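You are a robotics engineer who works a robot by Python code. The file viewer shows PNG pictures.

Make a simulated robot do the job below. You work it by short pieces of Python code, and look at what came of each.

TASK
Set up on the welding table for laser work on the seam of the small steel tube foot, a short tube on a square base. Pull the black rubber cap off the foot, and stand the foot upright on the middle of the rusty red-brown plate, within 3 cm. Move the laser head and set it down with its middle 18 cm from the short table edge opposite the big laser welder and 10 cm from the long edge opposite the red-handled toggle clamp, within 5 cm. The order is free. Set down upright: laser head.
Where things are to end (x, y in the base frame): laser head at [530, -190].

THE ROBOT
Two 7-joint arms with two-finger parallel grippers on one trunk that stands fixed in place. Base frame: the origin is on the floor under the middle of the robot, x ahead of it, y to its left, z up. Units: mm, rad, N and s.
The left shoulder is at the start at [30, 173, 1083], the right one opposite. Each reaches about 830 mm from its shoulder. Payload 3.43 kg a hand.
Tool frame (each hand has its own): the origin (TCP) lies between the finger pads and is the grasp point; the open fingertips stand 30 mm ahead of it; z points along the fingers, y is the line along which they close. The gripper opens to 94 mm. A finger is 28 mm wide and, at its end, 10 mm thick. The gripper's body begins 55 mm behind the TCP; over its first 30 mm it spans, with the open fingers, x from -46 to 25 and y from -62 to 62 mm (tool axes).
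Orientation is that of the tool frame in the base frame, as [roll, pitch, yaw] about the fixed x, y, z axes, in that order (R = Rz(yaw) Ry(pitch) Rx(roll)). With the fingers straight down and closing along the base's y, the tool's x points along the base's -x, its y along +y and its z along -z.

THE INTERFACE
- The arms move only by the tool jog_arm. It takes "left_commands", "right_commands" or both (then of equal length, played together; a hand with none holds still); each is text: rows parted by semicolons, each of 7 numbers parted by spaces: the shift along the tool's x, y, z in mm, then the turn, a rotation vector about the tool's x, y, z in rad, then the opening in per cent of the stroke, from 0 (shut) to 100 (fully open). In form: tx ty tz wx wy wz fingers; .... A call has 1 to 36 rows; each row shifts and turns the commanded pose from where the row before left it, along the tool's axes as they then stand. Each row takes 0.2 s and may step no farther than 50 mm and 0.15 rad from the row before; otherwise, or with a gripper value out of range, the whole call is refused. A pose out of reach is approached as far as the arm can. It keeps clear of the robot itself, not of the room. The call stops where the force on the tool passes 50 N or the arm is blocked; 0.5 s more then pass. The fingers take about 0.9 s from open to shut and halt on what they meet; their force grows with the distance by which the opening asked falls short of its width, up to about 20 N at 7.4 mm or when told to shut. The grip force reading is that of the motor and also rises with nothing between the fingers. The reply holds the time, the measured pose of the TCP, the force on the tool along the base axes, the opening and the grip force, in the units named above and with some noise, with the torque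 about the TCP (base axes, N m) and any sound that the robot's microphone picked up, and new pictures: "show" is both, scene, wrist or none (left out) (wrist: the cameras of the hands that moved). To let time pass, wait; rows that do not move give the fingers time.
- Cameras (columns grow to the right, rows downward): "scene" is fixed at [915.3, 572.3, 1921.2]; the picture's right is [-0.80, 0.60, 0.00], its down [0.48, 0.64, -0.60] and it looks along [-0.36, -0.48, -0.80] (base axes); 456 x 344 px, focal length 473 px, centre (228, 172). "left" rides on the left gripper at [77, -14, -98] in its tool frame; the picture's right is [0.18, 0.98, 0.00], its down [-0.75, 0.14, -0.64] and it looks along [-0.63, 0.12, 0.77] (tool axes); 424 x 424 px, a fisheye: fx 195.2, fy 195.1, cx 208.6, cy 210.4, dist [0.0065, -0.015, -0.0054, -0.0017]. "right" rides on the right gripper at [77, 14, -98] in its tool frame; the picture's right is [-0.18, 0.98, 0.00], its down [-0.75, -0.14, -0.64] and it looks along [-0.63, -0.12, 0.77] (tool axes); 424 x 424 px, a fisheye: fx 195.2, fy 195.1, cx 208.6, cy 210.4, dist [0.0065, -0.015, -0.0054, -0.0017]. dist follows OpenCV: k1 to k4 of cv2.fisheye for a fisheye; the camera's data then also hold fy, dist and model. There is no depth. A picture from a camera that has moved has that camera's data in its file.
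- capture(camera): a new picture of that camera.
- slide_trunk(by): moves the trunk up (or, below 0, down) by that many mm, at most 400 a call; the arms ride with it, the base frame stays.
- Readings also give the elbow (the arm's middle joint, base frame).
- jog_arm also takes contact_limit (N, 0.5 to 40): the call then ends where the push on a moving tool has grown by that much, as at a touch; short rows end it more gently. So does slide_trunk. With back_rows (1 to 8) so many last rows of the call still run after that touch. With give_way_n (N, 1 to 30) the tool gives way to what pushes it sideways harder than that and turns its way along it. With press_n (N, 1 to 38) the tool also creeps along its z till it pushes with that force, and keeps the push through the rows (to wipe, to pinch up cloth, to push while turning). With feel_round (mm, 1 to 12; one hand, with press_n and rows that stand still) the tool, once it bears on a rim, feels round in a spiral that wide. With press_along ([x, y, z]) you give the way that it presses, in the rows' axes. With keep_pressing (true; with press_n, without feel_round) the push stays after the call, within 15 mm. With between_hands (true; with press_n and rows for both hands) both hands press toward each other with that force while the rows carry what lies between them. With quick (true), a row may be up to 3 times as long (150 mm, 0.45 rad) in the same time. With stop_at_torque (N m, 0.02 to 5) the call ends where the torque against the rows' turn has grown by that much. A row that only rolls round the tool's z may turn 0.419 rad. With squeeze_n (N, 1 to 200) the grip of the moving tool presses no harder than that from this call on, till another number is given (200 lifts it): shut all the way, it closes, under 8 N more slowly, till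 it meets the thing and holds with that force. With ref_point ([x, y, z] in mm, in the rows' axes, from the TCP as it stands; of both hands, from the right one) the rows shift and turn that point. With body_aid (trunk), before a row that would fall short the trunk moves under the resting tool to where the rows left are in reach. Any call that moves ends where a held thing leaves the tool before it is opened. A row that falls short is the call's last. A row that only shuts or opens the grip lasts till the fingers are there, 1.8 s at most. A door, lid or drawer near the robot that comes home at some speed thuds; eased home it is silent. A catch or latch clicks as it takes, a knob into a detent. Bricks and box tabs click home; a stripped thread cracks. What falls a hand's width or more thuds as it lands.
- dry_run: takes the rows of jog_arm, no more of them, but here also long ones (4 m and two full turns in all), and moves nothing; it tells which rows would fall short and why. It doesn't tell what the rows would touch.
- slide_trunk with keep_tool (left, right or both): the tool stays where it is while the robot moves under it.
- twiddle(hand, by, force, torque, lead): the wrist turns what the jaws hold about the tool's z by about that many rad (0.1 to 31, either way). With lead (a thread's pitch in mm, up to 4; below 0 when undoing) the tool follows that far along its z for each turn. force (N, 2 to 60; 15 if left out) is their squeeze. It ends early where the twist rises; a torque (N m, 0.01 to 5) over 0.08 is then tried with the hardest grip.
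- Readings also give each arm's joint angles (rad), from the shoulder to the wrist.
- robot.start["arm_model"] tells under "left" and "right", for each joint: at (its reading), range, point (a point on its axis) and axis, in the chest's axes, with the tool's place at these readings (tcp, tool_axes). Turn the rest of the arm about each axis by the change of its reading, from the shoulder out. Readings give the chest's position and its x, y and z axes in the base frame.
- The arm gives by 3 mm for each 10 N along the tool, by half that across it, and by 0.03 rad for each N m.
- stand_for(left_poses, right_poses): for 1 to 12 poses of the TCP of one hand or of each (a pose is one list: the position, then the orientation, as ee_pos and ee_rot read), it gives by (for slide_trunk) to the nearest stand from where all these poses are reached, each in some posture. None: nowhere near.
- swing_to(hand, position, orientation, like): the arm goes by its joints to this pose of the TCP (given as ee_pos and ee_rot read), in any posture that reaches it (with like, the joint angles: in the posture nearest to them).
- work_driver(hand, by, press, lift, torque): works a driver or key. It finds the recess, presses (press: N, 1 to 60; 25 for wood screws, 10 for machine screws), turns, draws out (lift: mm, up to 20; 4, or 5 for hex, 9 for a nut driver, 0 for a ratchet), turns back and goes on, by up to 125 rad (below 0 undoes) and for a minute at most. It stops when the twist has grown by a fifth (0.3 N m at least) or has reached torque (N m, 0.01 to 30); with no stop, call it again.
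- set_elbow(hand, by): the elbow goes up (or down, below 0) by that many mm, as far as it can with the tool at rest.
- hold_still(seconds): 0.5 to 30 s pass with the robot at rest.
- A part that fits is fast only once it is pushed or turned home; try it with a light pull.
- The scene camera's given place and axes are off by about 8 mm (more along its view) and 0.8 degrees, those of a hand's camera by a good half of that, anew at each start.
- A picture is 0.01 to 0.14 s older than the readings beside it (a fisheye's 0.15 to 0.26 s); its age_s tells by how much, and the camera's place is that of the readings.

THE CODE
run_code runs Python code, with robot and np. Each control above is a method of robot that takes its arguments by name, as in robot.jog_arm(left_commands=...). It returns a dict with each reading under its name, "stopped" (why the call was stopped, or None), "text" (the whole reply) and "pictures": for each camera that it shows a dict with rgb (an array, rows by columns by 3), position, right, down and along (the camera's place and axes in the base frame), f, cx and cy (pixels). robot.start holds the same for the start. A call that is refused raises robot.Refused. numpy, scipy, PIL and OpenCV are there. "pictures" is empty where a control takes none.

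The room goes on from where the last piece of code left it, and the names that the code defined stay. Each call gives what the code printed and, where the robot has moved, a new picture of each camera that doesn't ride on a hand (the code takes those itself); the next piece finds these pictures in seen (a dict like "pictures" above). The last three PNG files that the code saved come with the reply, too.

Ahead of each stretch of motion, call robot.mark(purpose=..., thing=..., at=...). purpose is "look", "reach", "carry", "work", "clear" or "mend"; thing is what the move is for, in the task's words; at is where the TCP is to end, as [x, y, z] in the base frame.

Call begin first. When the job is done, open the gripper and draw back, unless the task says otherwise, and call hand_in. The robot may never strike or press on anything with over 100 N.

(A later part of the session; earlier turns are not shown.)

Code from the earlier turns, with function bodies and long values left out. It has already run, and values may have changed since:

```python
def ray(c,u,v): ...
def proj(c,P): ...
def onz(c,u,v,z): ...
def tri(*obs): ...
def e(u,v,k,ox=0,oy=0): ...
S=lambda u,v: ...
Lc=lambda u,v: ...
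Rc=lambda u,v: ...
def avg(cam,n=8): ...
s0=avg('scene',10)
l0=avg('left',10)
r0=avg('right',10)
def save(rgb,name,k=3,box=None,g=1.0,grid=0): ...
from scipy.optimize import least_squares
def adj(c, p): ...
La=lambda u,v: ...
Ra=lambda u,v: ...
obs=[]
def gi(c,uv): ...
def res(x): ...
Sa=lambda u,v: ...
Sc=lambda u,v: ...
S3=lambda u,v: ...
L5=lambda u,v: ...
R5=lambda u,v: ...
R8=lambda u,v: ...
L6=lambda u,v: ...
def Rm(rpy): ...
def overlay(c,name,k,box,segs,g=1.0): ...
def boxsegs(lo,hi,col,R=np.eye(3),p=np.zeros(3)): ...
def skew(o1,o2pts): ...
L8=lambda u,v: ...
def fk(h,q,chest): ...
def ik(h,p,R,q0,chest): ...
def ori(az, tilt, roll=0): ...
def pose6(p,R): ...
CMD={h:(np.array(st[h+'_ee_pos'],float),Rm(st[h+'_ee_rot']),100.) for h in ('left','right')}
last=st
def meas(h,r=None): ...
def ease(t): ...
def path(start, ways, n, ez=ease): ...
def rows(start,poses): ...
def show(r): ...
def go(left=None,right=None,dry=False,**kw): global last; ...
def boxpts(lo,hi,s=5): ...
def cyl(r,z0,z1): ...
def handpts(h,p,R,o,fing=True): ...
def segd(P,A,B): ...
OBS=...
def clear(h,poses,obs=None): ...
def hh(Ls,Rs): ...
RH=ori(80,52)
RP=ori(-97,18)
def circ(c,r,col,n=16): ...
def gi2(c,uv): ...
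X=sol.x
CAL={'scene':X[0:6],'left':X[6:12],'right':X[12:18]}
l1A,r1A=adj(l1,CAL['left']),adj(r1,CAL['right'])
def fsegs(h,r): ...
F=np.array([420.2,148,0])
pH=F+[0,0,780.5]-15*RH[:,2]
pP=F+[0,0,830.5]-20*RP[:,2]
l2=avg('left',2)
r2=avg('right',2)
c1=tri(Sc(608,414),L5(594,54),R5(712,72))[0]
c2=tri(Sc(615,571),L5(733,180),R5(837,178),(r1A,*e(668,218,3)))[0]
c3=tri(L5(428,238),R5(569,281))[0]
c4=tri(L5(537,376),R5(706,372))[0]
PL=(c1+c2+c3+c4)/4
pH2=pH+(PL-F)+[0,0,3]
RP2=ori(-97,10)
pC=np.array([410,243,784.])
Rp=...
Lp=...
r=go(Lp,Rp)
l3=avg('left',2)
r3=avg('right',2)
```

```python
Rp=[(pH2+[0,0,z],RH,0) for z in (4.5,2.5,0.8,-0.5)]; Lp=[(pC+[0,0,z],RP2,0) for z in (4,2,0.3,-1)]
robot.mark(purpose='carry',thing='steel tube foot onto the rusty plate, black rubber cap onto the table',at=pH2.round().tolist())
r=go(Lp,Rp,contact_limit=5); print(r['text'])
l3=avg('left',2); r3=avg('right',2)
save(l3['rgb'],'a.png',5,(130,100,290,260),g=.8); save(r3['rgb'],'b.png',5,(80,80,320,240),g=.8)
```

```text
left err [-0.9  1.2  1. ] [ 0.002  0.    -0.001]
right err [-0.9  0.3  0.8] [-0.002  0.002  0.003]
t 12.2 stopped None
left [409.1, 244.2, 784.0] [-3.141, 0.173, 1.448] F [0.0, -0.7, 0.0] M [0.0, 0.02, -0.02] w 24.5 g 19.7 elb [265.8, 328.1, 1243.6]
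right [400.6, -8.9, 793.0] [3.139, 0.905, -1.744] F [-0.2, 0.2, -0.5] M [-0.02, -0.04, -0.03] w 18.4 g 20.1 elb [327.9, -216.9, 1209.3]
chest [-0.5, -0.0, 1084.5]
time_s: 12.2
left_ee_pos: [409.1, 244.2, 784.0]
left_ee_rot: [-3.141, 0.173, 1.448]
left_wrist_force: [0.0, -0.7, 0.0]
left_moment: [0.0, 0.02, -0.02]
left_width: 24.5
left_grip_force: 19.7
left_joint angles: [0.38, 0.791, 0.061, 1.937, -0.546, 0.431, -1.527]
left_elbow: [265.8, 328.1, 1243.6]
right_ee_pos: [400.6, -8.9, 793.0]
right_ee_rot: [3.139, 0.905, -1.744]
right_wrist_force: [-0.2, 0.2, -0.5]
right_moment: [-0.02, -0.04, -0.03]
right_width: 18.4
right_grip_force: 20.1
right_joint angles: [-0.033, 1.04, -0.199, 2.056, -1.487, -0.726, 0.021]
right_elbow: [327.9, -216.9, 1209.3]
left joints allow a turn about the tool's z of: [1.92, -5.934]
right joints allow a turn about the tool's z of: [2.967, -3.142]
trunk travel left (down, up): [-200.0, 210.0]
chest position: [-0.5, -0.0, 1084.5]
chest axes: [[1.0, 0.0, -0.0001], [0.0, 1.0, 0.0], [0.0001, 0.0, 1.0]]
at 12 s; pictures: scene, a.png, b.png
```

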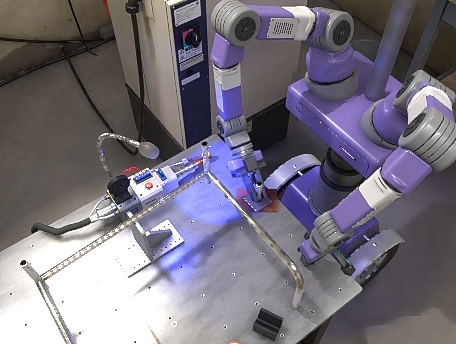

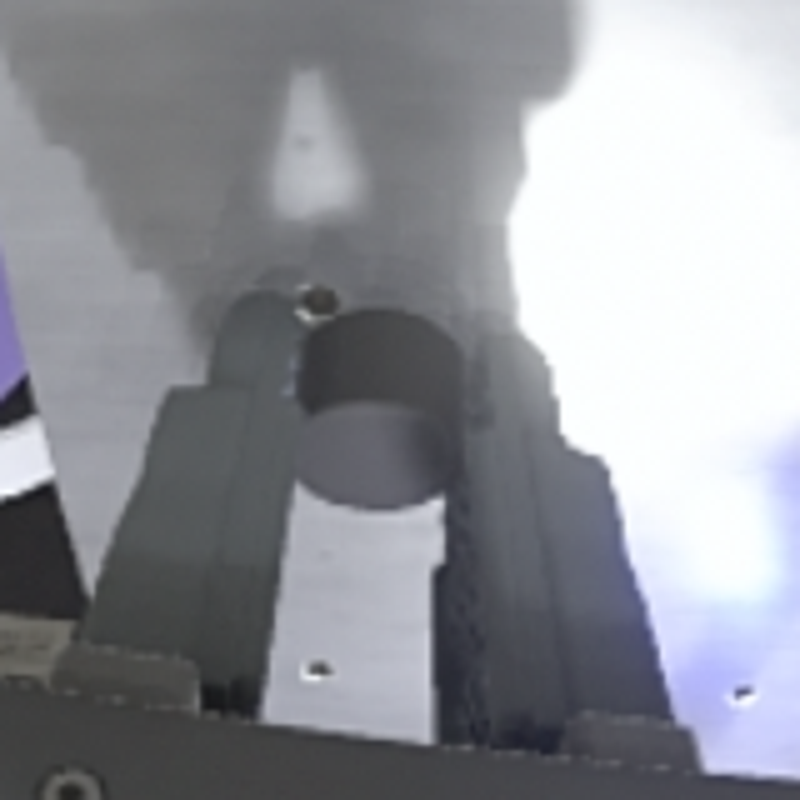

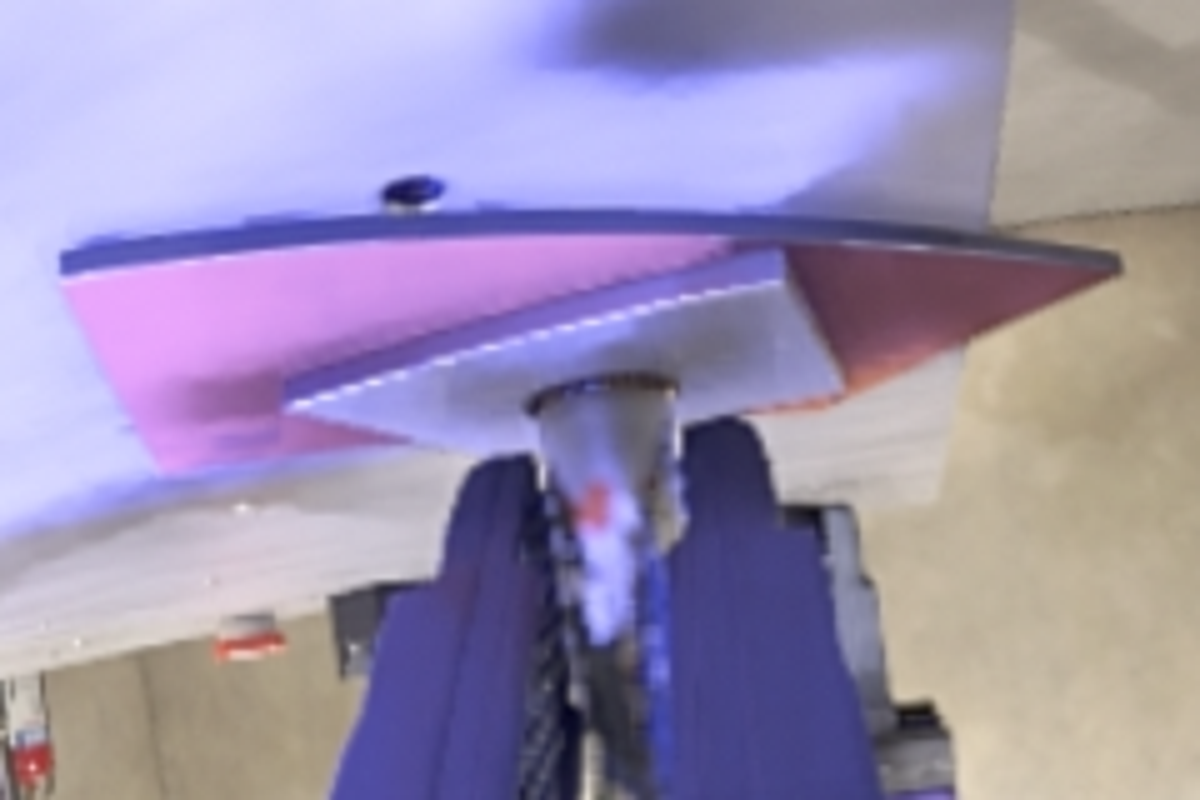

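```python
Rp=[(pH2+[0,0,z],RH,0) for z in (-1.6,-2.6)]; Lp=[(pC+[0,0,z],RP2,0) for z in (-2.2,-3.2)]
r=go(Lp,Rp,contact_limit=4)
```

```text
left err [-2.  -0.2  2.1] [ 0.002  0.    -0.002]
right err [-0.9  0.3  2.8] [-0.001  0.002  0.004]
t 13.2 stopped stopped in row 2 (right hand): the force on the tool changed by as much as was asked; the commanded pose now lies on the row's line, as far along as the tool got
left [408.0, 242.8, 782.9] [-3.141, 0.173, 1.447] F [-0.4, 0.0, 0.6] M [-0.01, 0.01, -0.01] w 24.5 g 20.0 elb [267.3, 327.4, 1241.4]
right [400.6, -8.9, 792.9] [3.139, 0.906, -1.743] F [-0.6, -0.4, -0.7] M [0.01, -0.02, 0.0] w 18.4 g 19.5 elb [327.9, -216.9, 1209.3]
chest [-0.6, -0.0, 1084.5]
at 13 s; pictures: scene
```

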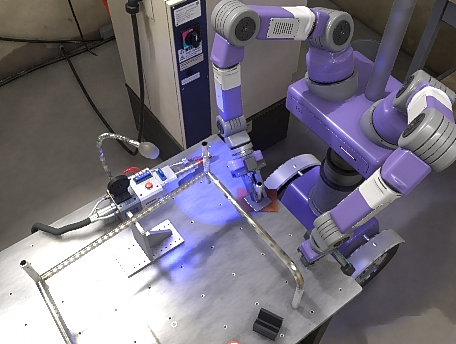

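```python
for h in ('left','right'):
    p,R=meas(h); CMD[h]=(p,CMD[h][1],0)
pr=CMD['right'][0]; pl=CMD['left'][0]
OBS['tube']=((403,2,754),(403,2,828),11)
OBS['nozzle']=((435,-191,788),(570,-193,788),22)
RG=ori(0,32); pG=np.array([672,-196,812.]); preG=pG-135*RG[:,2]
Rp=[(pr,RH,58)]+path((pr,RH,58),[(pr-50*RH[:,2]+[0,0,3],RH,66,1)],3,ez=lambda t:t**1.4)
Lp=[(pl,RP2,58)]+path((pl,RP2,58),[(pl+[0,6,55],RP2,70,1)],3,ez=lambda t:t**1.4)
Rq=path(Rp[-1],[(np.array([405,-125,890.]),ori(55,44),85,.33),(np.array([500,-188,928.]),ori(18,35),100,.68),(preG,RG,100,1)],14,ez=lambda t:t+0.6*t*t*(1-t))
Lq=path(Lp[-1],[(np.array([385,262,930.]),RP2,100,.45),(np.array([385,262,930.]),RP2,100,1)],14,ez=lambda t:t)
print(clear('right',Rp),clear('right',Rq),clear('left',Lp+Lq),min(hh(Lp+Lq,Rp+Rq)))
go(Lp+Lq,Rp+Rq,dry=True)
robot.mark(purpose='clear',thing='steel tube foot and black rubber cap',at=Rp[-1][0].round().tolist())
r=go(Lp,Rp)
l3=avg('left',1); r3=avg('right',1)
save(l3['rgb'],'a.png',2,g=.8); save(r3['rgb'],'b.png',2,g=.8)
```

```text
{'rail': 77, 'leg': 294, 'post': 64, 'rail2': 81, 'lamp': 210, 'neck': 301, 'neck2': 263, 'tube': 16, 'nozzle': 43, 'table': 9} {'rail': 52, 'leg': 355, 'post': 51, 'rail2': 52, 'lamp': 48, 'neck': 102, 'neck2': 87, 'tube': 33, 'nozzle': 60, 'table': 59} {'rail': 36, 'leg': 45, 'post': 276, 'rail2': 283, 'lamp': 371, 'neck': 524, 'neck2': 425, 'tube': 192, 'nozzle': 376, 'table': -3} 189
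Traceback (most recent call last):
  File "code18", line 13, in <module>
    go(Lp+Lq,Rp+Rq,dry=True)
    ~~^^^^^^^^^^^^^^^^^^^^^^
  File "code9", line 32, in go
    if right: a['right_commands']=rows(CMD['right'],right)
                                  ~~~~^^^^^^^^^^^^^^^^^^^^
  File "code9", line 20, in rows
    assert np.linalg.norm(d)<=50 and np.linalg.norm(w)<=.15,(np.linalg.norm(d),np.linalg.norm(w))
           ^^^^^^^^^^^^^^^^^^^^^^^^^^^^^^^^^^^^^^^^^^^^^^^^
AssertionError: (np.float64(24.951102350418378), np.float64(0.1527893509544918))
at 13 s; pictures: none, as the robot has not moved
```

```python
Rq=path(Rp[-1],[(np.array([405,-125,890.]),ori(55,44),85,.33),(np.array([500,-188,928.]),ori(20,35),100,.68),(preG,RG,100,1)],15,ez=lambda t:t+0.45*t*t*(1-t))
Lq=path(Lp[-1],[(np.array([385,262,930.]),RP2,100,.45),(np.array([385,262,930.]),RP2,100,1)],15,ez=lambda t:t)
print(clear('right',Rq))
a=robot.dry_run(left_commands=rows(CMD['left'],Lp+Lq),right_commands=rows(CMD['right'],Rp+Rq))['text']; print(a)
assert 'every row is in reach' in a
robot.mark(purpose='clear',thing='steel tube foot and black rubber cap',at=Rp[-1][0].round().tolist())
r=go(Lp,Rp)
assert r['stopped'] is None and r['right_width']>50
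robot.mark(purpose='reach',thing='laser head',at=pG.round().tolist())
r=go(Lq,Rq)
l4=avg('left',3); r4=avg('right',5); s4=avg('scene',4)
save(l4['rgb'],'a.png',2.5,g=1); save(r4['rgb'],'b.png',3,g=1)
```

```text
{'rail': 52, 'leg': 353, 'post': 52, 'rail2': 52, 'lamp': 48, 'neck': 102, 'neck2': 87, 'tube': 32, 'nozzle': 59, 'table': 58}
every row is in reach
left err [0.7 0.2 0.4] [ 0.004  0.    -0.002]
right err [ 0.7 -2.   0.3] [-0.001  0.002  0.002]
t 15.5 stopped None
left [408.7, 249.0, 838.3] [-3.141, 0.171, 1.447] F [0.6, 0.4, -0.1] M [0.0, 0.02, 0.02] w 65.9 g 0.0 elb [239.5, 331.3, 1281.2]
right [394.5, -49.7, 827.0] [3.139, 0.906, -1.745] F [0.9, 0.3, 0.2] M [0.02, 0.03, 0.03] w 62.2 g 0.1 elb [305.9, -239.7, 1244.8]
chest [-0.6, -0.1, 1084.5]
left err [-0.2  0.9  0.1] [ 0.001 -0.002 -0.   ]
right err [-1.6  0.8  0.3] [-0.001 -0.    -0.004]
t 19.1 stopped None
left [384.8, 262.9, 930.1] [3.14, 0.173, 1.448] F [-0.1, -0.4, -0.4] M [-0.03, 0.02, -0.03] w 93.7 g 0.0 elb [171.2, 327.4, 1330.7]
right [598.9, -195.2, 926.8] [-3.141, 0.559, 3.138] F [-1.3, 0.0, 0.5] M [0.03, 0.03, -0.01] w 93.5 g 0.0 elb [267.0, -235.9, 1295.9]
chest [-0.7, 0.1, 1084.5]
at 19 s; pictures: scene, a.png, b.png
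```

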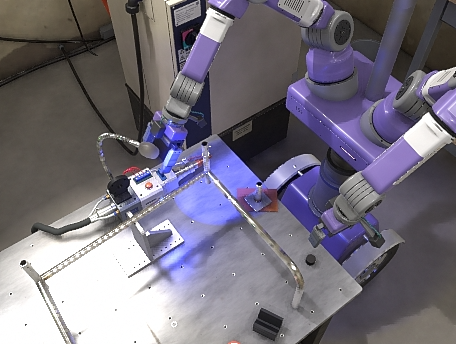

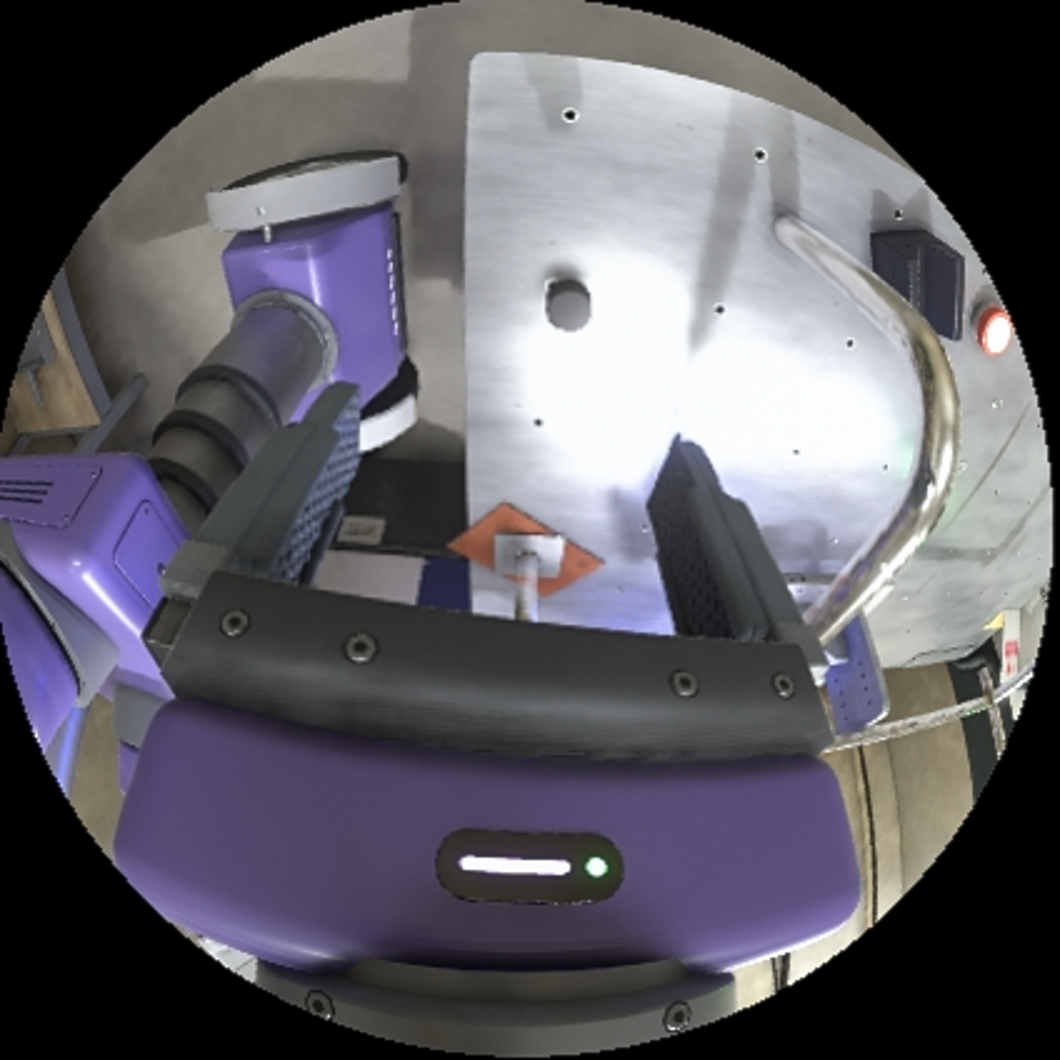

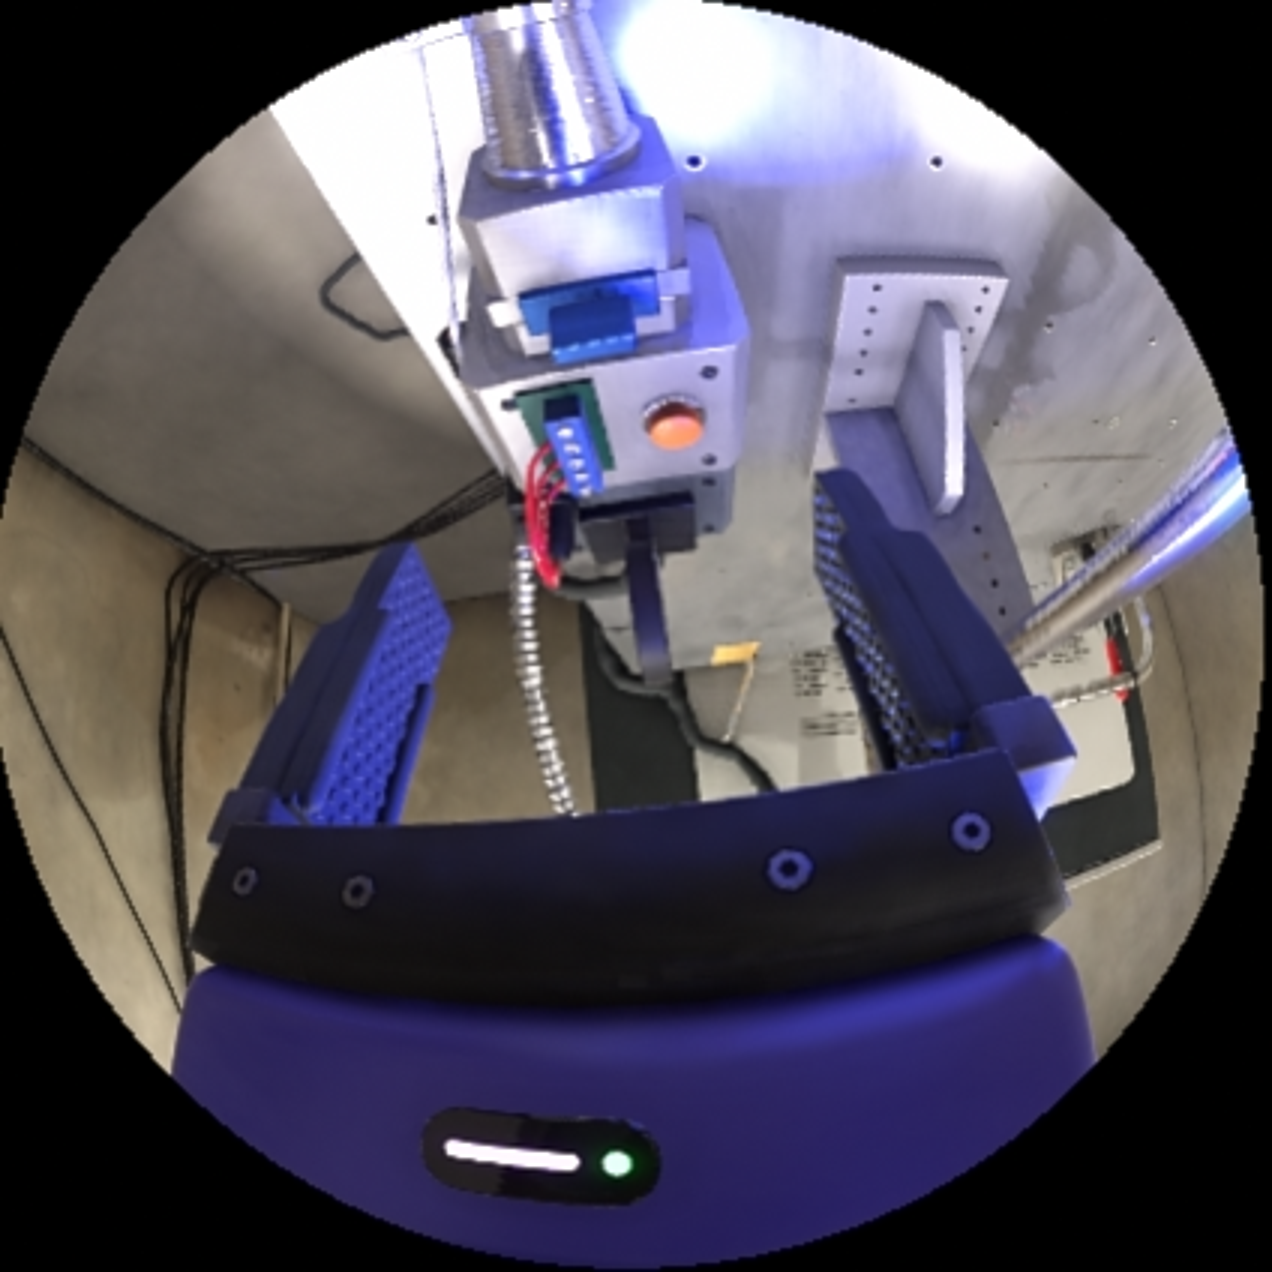

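```python
r4A=adj(r4,CAL['right'])
for h in [(694,161),(936,161),(432,218),(1049,326),(1152,341)]:
    uv=e(*h,3); g,P=gi2(r4A,uv); print(g,P); obs.append(('r',r4,uv,g))
l4A=adj(l4,CAL['left'])
for h in [(570,115),(760,154),(719,309),(850,343),(538,422),(796,452)]:
    uv=e(*h,2.5); g,P=gi2(l4A,uv); print(g,P); obs.append(('l',l4,uv,g))
sol=least_squares(res,X,loss='soft_l1',x_scale=[1,1,1,.001,.001,.001]*3+[1,1,1,.001]); X=sol.x
print(X.round(4)); r=res(X); print(np.abs(r[:2*len(obs)]).reshape(-1,2).max(1).round(1)[-26:])
CAL={'scene':X[0:6],'left':X[6:12],'right':X[12:18]}
sA,lA,rA=adj(s0,CAL['scene']),adj(l0,CAL['left']),adj(r0,CAL['right']); r4A=adj(r4,CAL['right'])
Q=lambda u,v:(r4A,*e(u,v,3))
print('screws',tri(Q(709,372),Sa(962,463),R8(528,772)),tri(Q(709,460),Sa(848,525),R8(538,890)),tri(Q(709,482),Sa(803,552),R8(545,925)),tri(Q(709,527),Sa(706,602),R8(548,1005)),tri(Q(508,404),R8(315,797)))
print('button',tri(Q(674,426),Sa(902,455),R8(492,842)))
save(r4['rgb'],'a.png',9,(135,50,265,235),g=.8)
save(l2['rgb'],'b.png',10,(250,200,400,290),g=.8)
save(s4['rgb'],'c.png',8,(80,110,220,240),g=.8)
```

```text
(2, 1) [ 600. -152.  751.]
(2, 2) [599. -52. 751.]
(2, 0) [ 599. -253.  751.]
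(3, 3) [700.  49. 751.]
(3, 4) [701. 149. 751.]
(0, 6) [400. 351. 751.]
(1, 6) [501. 351. 751.]
(1, 5) [500. 250. 751.]
(2, 5) [602. 250. 751.]
(0, 4) [400. 150. 751.]
(2, 4) [601. 149. 751.]
[-4.993200e+00 -5.491800e+00 -5.892100e+00 -1.250000e-02 -9.400000e-03
 -3.400000e-03  3.842600e+00  1.984300e+00 -4.006000e-01 -7.300000e-03
 -7.200000e-03 -2.900000e-03  1.498600e+00 -2.220500e+00  9.878500e+00
 -6.200000e-03 -4.000000e-03  6.500000e-03  4.000710e+02 -2.505576e+02
  7.511907e+02 -3.900000e-03]
[1.2 0.5 1.2 0.4 0.3 1.5 0.5 1.  0.8 1.1 0.3 0.5 1.2 1.8 0.8 0.3 0.6 2.6
 0.6 0.6 2.4 3.5 2.6 1.1 1.4 0.4]
screws (array([ 635.5, -163.9,  831.7]), [0.5, 0.0, 0.5]) (array([ 687.6, -165.8,  831.5]), [0.7, 0.4, 0.3]) (array([ 707.8, -165.9,  829.4]), [0.9, 0.3, 1.2]) (array([ 750.1, -168. ,  829.5]), [0.4, 0.4, 0.8]) (array([ 625.9, -227.6,  838.6]), [0.2, 0.2])
button (array([ 654.7, -177.7,  838.2]), [0.5, 0.4, 0.7])
at 19 s; pictures: a.png, b.png, c.png
```

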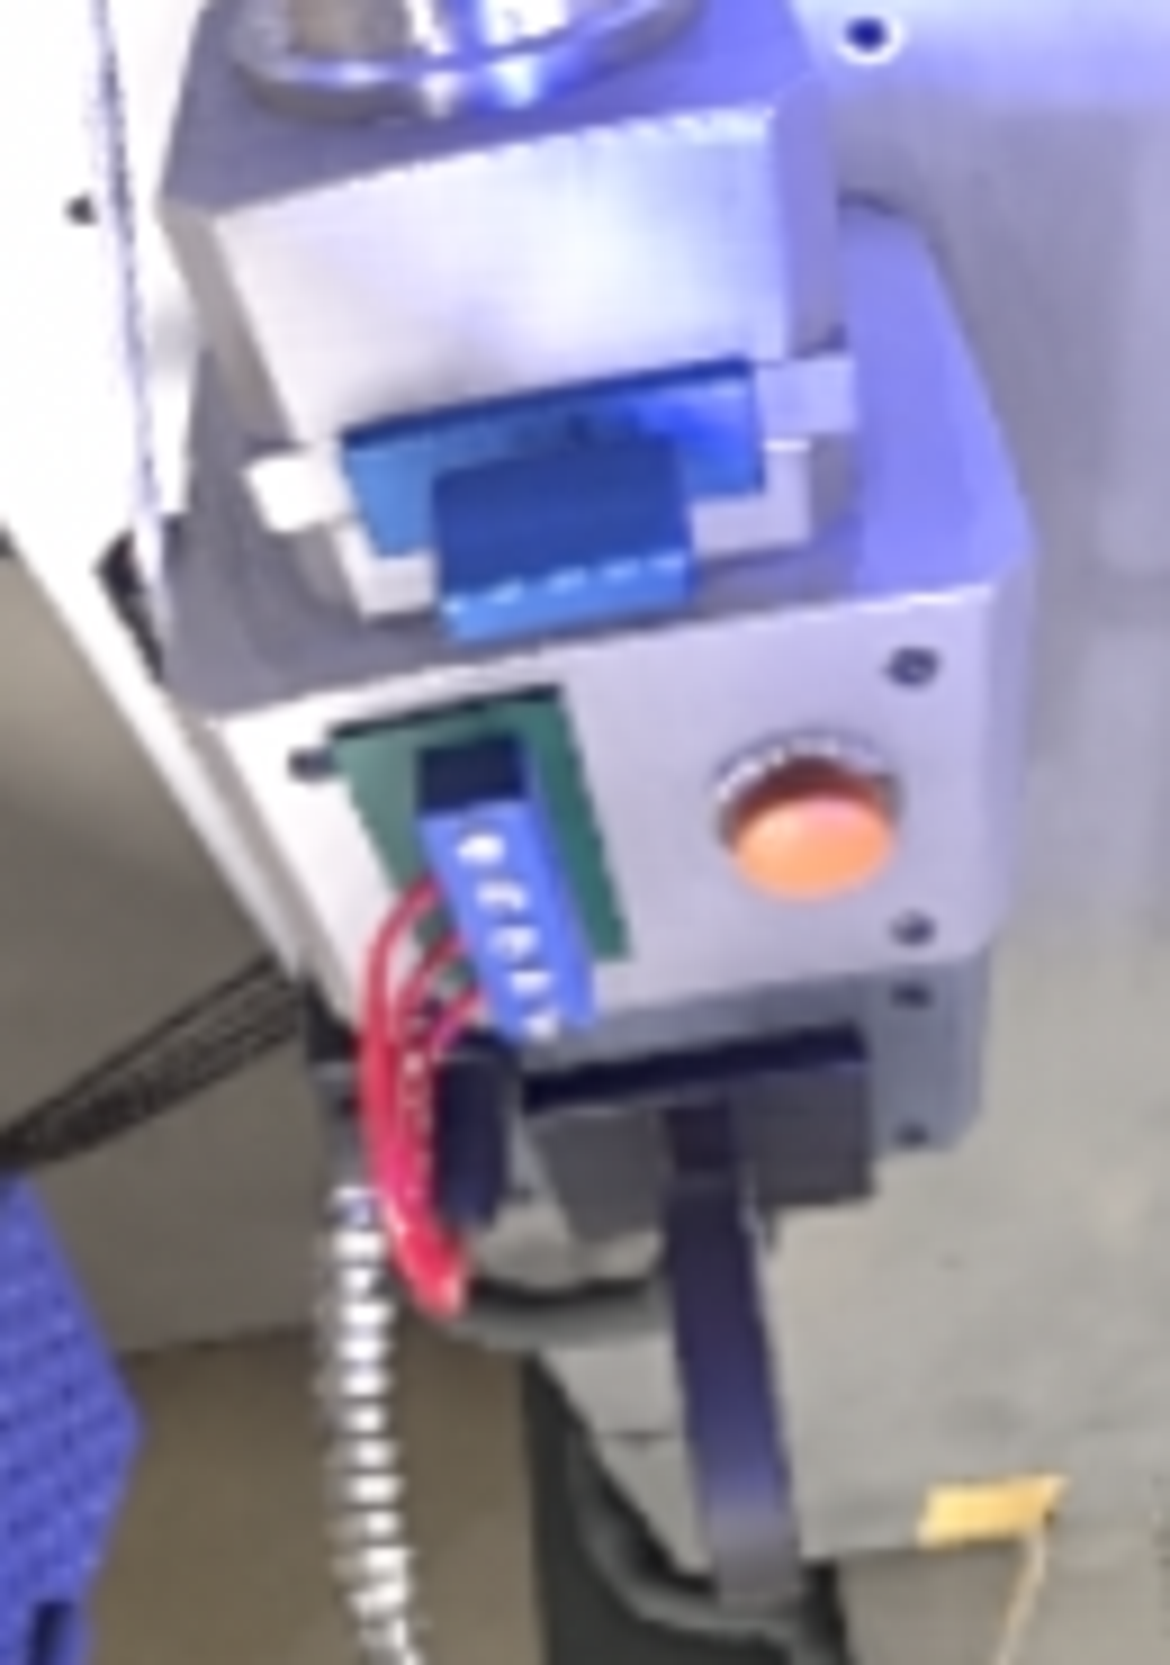

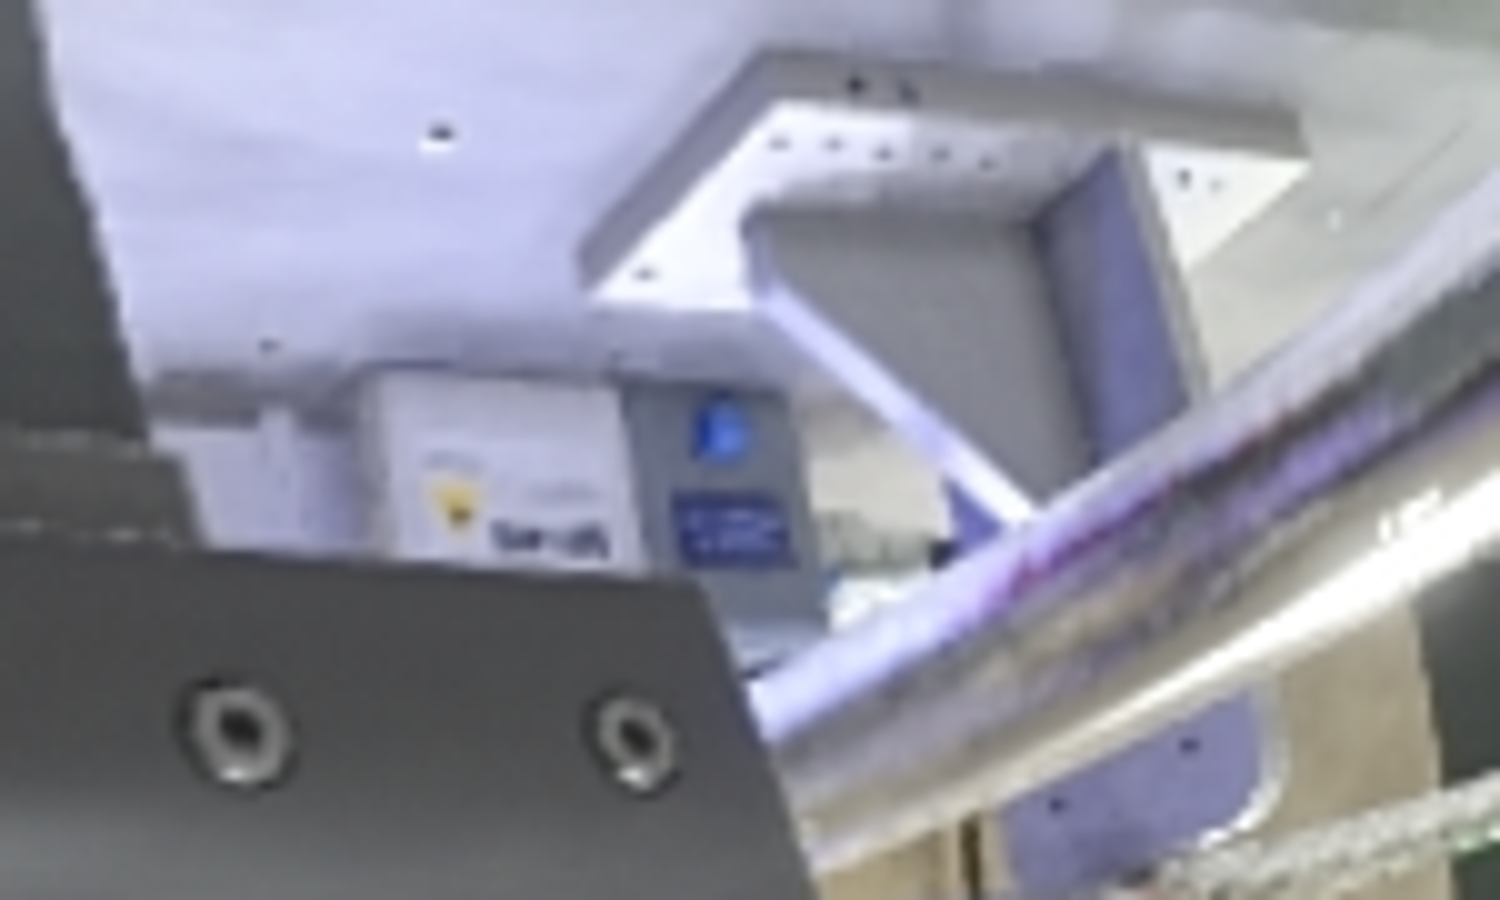

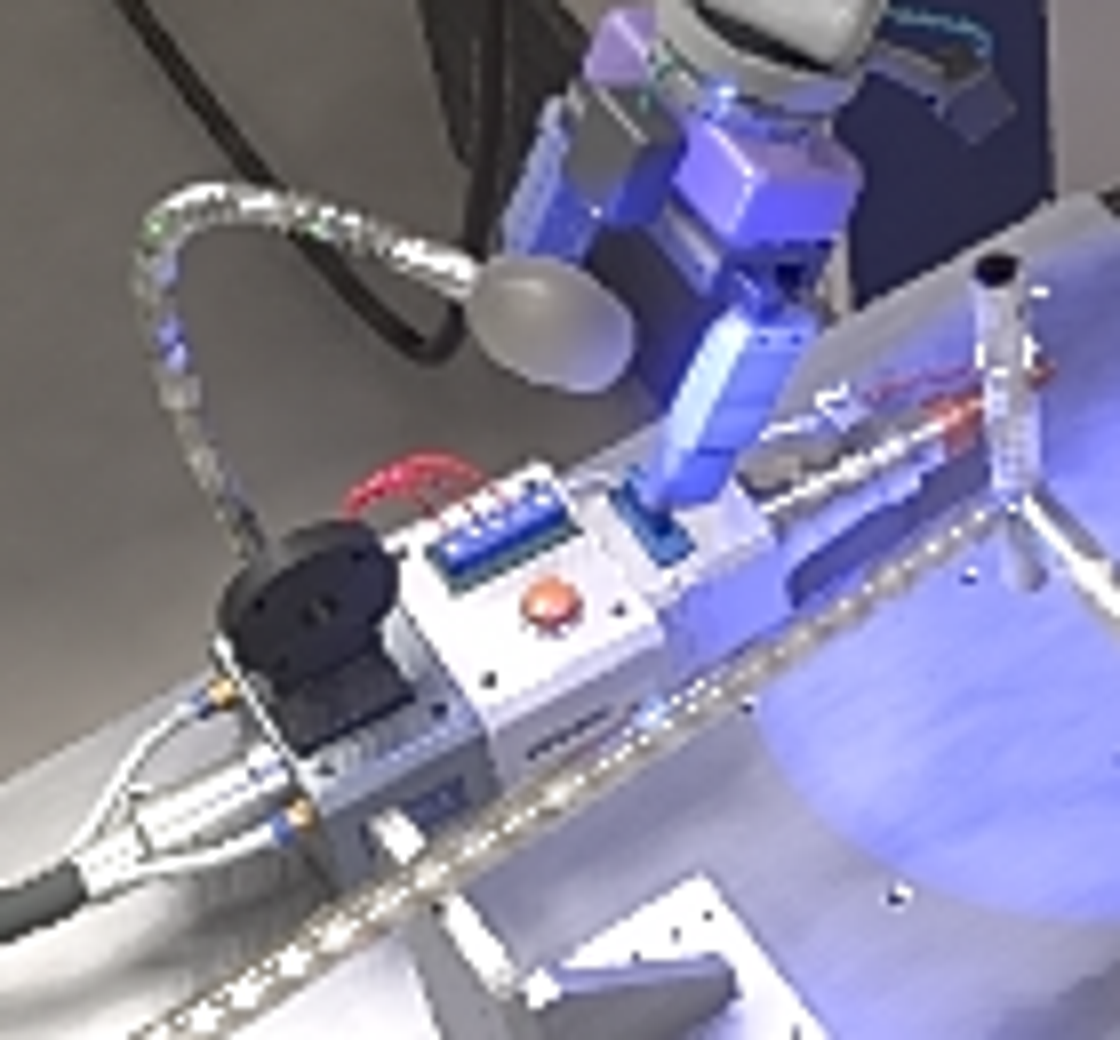

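```python
Q9=lambda u,v:(r4A,*e(u,v,9,135,50))
for n,uv,z in [('top FL',(990,585),831),('top FR',(218,720),831),('side FL',(1035,535),826),('side FR',(165,680),826),('top BL',(955,965),831),('side BL',(1000,930),826),('screw R',(312,765),831),('bottom L',(900,205),752),('bot side L',(935,240),757),
  ('blk FL',(775,110),818),('blk FR',(215,215),818),('blk sL',(820,70),812),('blk sR',(160,205),812),('rear BL',(950,1148),829),('rear sBL',(980,1110),824)]:
    print(n,onz(*Q9(*uv),z).round(1))
def onx(c,u,v,x):
    o,d=ray(c,u,v); return o+d*(x-o[0])/d[0]
def ony(c,u,v,y):
    o,d=ray(c,u,v); return o+d*(y-o[1])/d[1]
print('black guide',tri(Q9(115,560),R8(235,715)),tri(Q9(160,675),R8(250,815)))
print('neck base',tri(Q9(308,1060),R8(282,965)),tri(Q9(345,1100),R8(298,985)))
print('red top',tri(Q9(440,1305),R8(335,1020)),ony(*Sa(790,332),-228))
print('black cyl',tri(Q9(470,1215),R8(358,1000)))
print('terminal top',tri(Q9(470,810),R8(375,815),Sa(903,372)), tri(Q9(550,1035),R8(392,915),Sa(812,412)))
print('disc',[ony(*Sa(*uv),-195).round(0) for uv in [(770,425),(745,395),(700,385),(612,470),(697,463)]])
print('blue tab',tri(Q9(570,600),R8(415,725),Sa(985,370)))
print('tube',tri(Q9(95,0),R8(265,545)), [onz(*Q9(*uv),790).round() for uv in [(95,0),(125,300),(160,600),(230,860),(295,975)]])
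segs=boxsegs((625,-240,751),(698,-154,831),'lime')
for uv in [(350,1220),(365,1450),(385,1650)]: print(onx(*Q9(*uv),735).round())
```

```text
top FL [ 625.7 -155.   831. ]
top FR [ 623.5 -237.5  831. ]
side FL [ 623.9 -149.1  826. ]
side FR [ 620.2 -242.6  826. ]
top BL [ 699.3 -160.6  831. ]
side BL [ 699.7 -153.3  826. ]
screw R [ 634.3 -230.4  831. ]
bottom L [ 627.3 -149.9  752. ]
bot side L [ 630.7 -146.4  757. ]
blk FL [ 572.1 -169.3  818. ]
blk FR [ 570.1 -218.9  818. ]
blk sL [ 571.6 -164.4  812. ]
blk sR [ 570.3 -224.8  812. ]
rear BL [ 759.6 -162.1  829. ]
rear sBL [ 757.  -156.1  824. ]
black guide (array([ 623.9, -252.8,  797.8]), [0.3, 0.3]) (array([ 651.8, -255.5,  802.8]), [8.0, 8.0])
neck base (array([ 724.8, -260.6,  813.2]), [2.5, 2.5]) (array([ 730.8, -256.2,  818.3]), [2.6, 2.6])
red top (array([ 685.1, -232.4,  876.2]), [0.3, 0.3]) [ 669.4486554  -228.          878.13544583]
black cyl (array([ 694.3, -228.3,  860.7]), [1.5, 1.5])
terminal top (array([ 634. , -211.3,  841.9]), [1.6, 0.6, 1.0]) (array([ 674.6, -212.6,  846. ]), [1.4, 0.8, 0.7])
disc [array([ 698., -195.,  875.]), array([ 704., -195.,  900.]), array([ 719., -195.,  920.]), array([ 761., -195.,  899.]), array([ 730., -195.,  877.])]
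blue tab (array([ 606. , -194.6,  839.3]), [3.2, 2.0, 1.5])
tube (array([ 544.8, -223. ,  821.1]), [3.3, 3.3]) [array([ 555., -228.,  790.]), array([ 593., -240.,  790.]), array([ 639., -254.,  790.]), array([ 696., -266.,  790.]), array([ 730., -267.,  790.])]
[ 735. -260.  836.]
[ 735. -259.  876.]
[ 735. -257.  907.]
at 19 s; pictures: none, as the robot has not moved
```

```python
print([onx(*Q9(*uv),698).round(1) for uv in [(675,1300),(762,1300),(690,1430),(782,1430)]])
print([onx(*Q9(*uv),722).round(1) for uv in [(715,1600),(803,1600)]])
print('neck',[onz(*Q9(*uv),836).round(1) for uv in [(668,1105),(733,1100),(525,1100),(868,1050),(872,1195),(575,1238)]])
print('cyl',[onz(*Q9(*uv),829).round(1) for uv in [(480,1035)]],[onx(*Q9(*uv),708).round(1) for uv in [(512,1090),(440,1100),(495,1215)]])
def disc(c,r,col,n=24):
    pts=[np.array(c)+[r*np.cos(a),-0.036*r*np.cos(a),r*np.sin(a)] for a in np.linspace(0,2*np.pi,n+1)]
    return [(pts[i],pts[i+1],col) for i in range(n)]
segs=disc((732,-195,877),33,'lime')+disc((732,-205,877),33,'red')
overlay(r4A,'a.png',10,(165,150,245,240),segs,g=.7); overlay(sA,'b.png',14,(95,160,150,215),segs,g=.5)
save(l4['rgb'],'c.png',2)
```

```text
[array([ 698. , -204.4,  875.2]), array([ 698. , -193.3,  877.1]), array([ 698. , -204.4,  892.9]), array([ 698. , -193. ,  894.7])]
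[array([ 722. , -206.3,  909.4]), array([ 722. , -194.5,  911.1])]
neck [array([ 717.1, -204.5,  836. ]), array([ 718.9, -195. ,  836. ]), array([ 708.4, -224.1,  836. ]), array([ 710.5, -174.3,  836. ]), array([ 758.7, -176.6,  836. ]), array([ 757.1, -227.1,  836. ])]
cyl [array([ 699.9, -228.1,  829. ])] [array([ 708. , -225.8,  834.2]), array([ 708. , -236.6,  833.6]), array([ 708. , -229.5,  853.8])]
at 19 s; pictures: a.png, b.png, c.png
```

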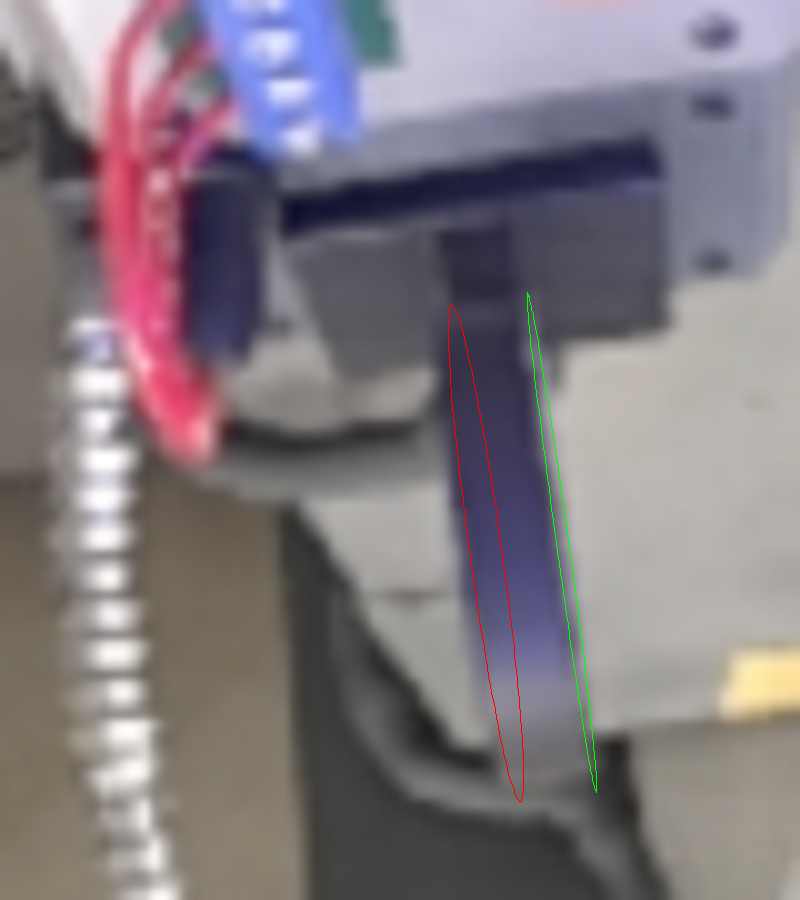

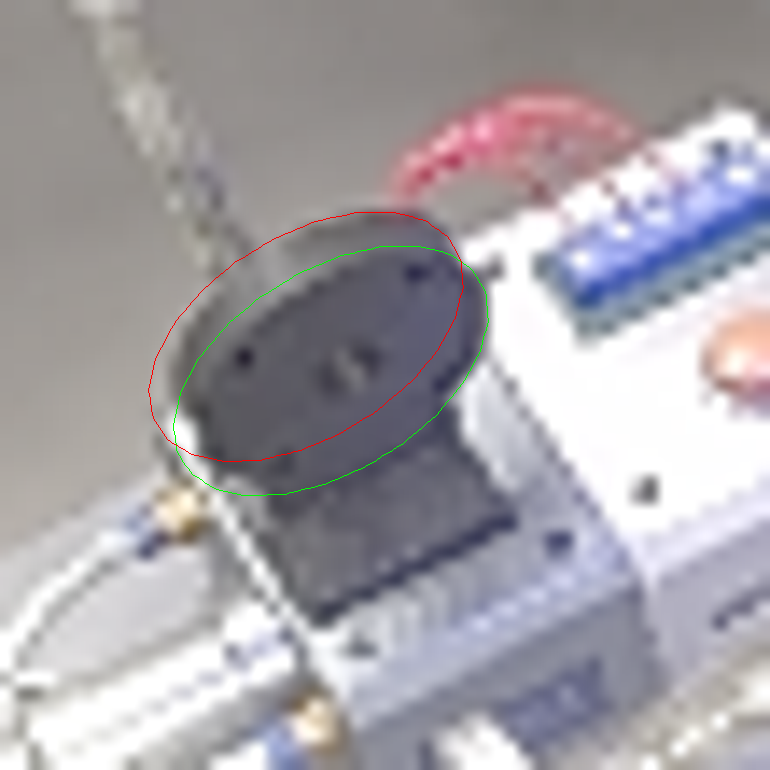

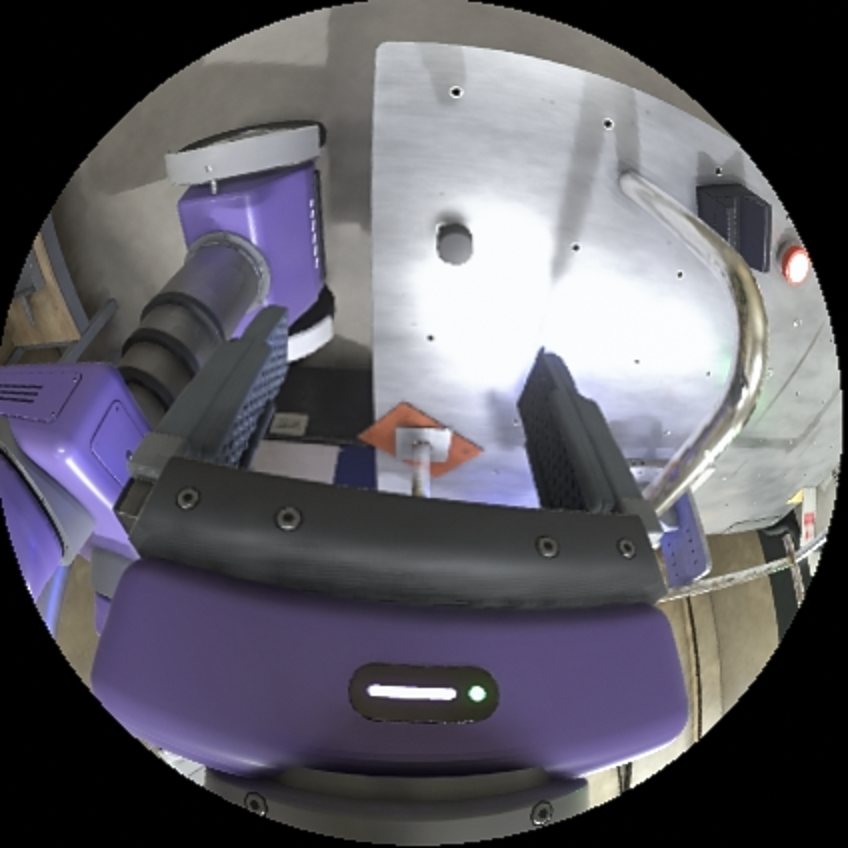

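```python
RG=ori(-2,45); pG=np.array([716,-199.8,882.]); pre2=pG-48*RG[:,2]
OBS['neck']=((735,-259,830),(738,-250,960),8); OBS['neck1']=((738,-250,960),(738,-215,1070),8)
OBS['wire']=((660,-232,874),(692,-232,874),4); OBS['cyl']=((708,-231,829),(708,-231,855),6)
Rp=path(CMD['right'],[(np.array([648,-197.5,930.]),ori(-1,40),45,.55),(pre2,RG,27,1)],7)
Rq=path(Rp[-1],[(pG,RG,27,1)],5)
print(clear('right',Rp),clear('right',Rq))
a=robot.dry_run(right_commands=rows(CMD['right'],Rp+Rq))['text']; print(a)
assert 'every row is in reach' in a and min(clear('right',Rp).values())>5
robot.mark(purpose='reach',thing='laser head',at=pG.round().tolist())
r=go(None,Rp)
r5=avg('right',3); r5A=adj(r5,CAL['right'])
segs=disc((731,-195.3,877),32,'lime')+disc((731,-205.3,877),32,'red')
overlay(r5A,'a.png',6,(120,80,300,290),segs+fsegs('right',last),g=.7); save(r5['rgb'],'b.png',2.5)
```

```text
{'rail': 75, 'leg': 440, 'post': 58, 'rail2': 61, 'lamp': 14, 'neck': 32, 'neck2': 58, 'tube': 209, 'nozzle': 99, 'neck1': 53, 'wire': 11, 'cyl': 29, 'table': 131} {'rail': 89, 'leg': 445, 'post': 57, 'rail2': 59, 'lamp': 16, 'neck': 19, 'neck2': 53, 'tube': 221, 'nozzle': 66, 'neck1': 32, 'wire': 4, 'cyl': 7, 'table': 97}
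every row is in reach
right err [ 2.5 -0.4 -0.1] [ 0.001 -0.003  0.004]
t 21.0 stopped None
left [384.9, 262.8, 930.0] [3.14, 0.173, 1.448] F [0.0, 0.3, 0.5] M [0.01, 0.04, -0.01] w 93.7 g 0.0 elb [171.2, 327.4, 1330.7]
right [684.6, -199.0, 915.8] [3.14, 0.788, 3.11] F [-0.6, -0.8, -0.2] M [-0.02, -0.02, -0.02] w 24.7 g 0.0 elb [305.1, -178.7, 1252.0]
chest [-0.6, 0.1, 1084.5]
at 21 s; pictures: scene, a.png, b.png
```

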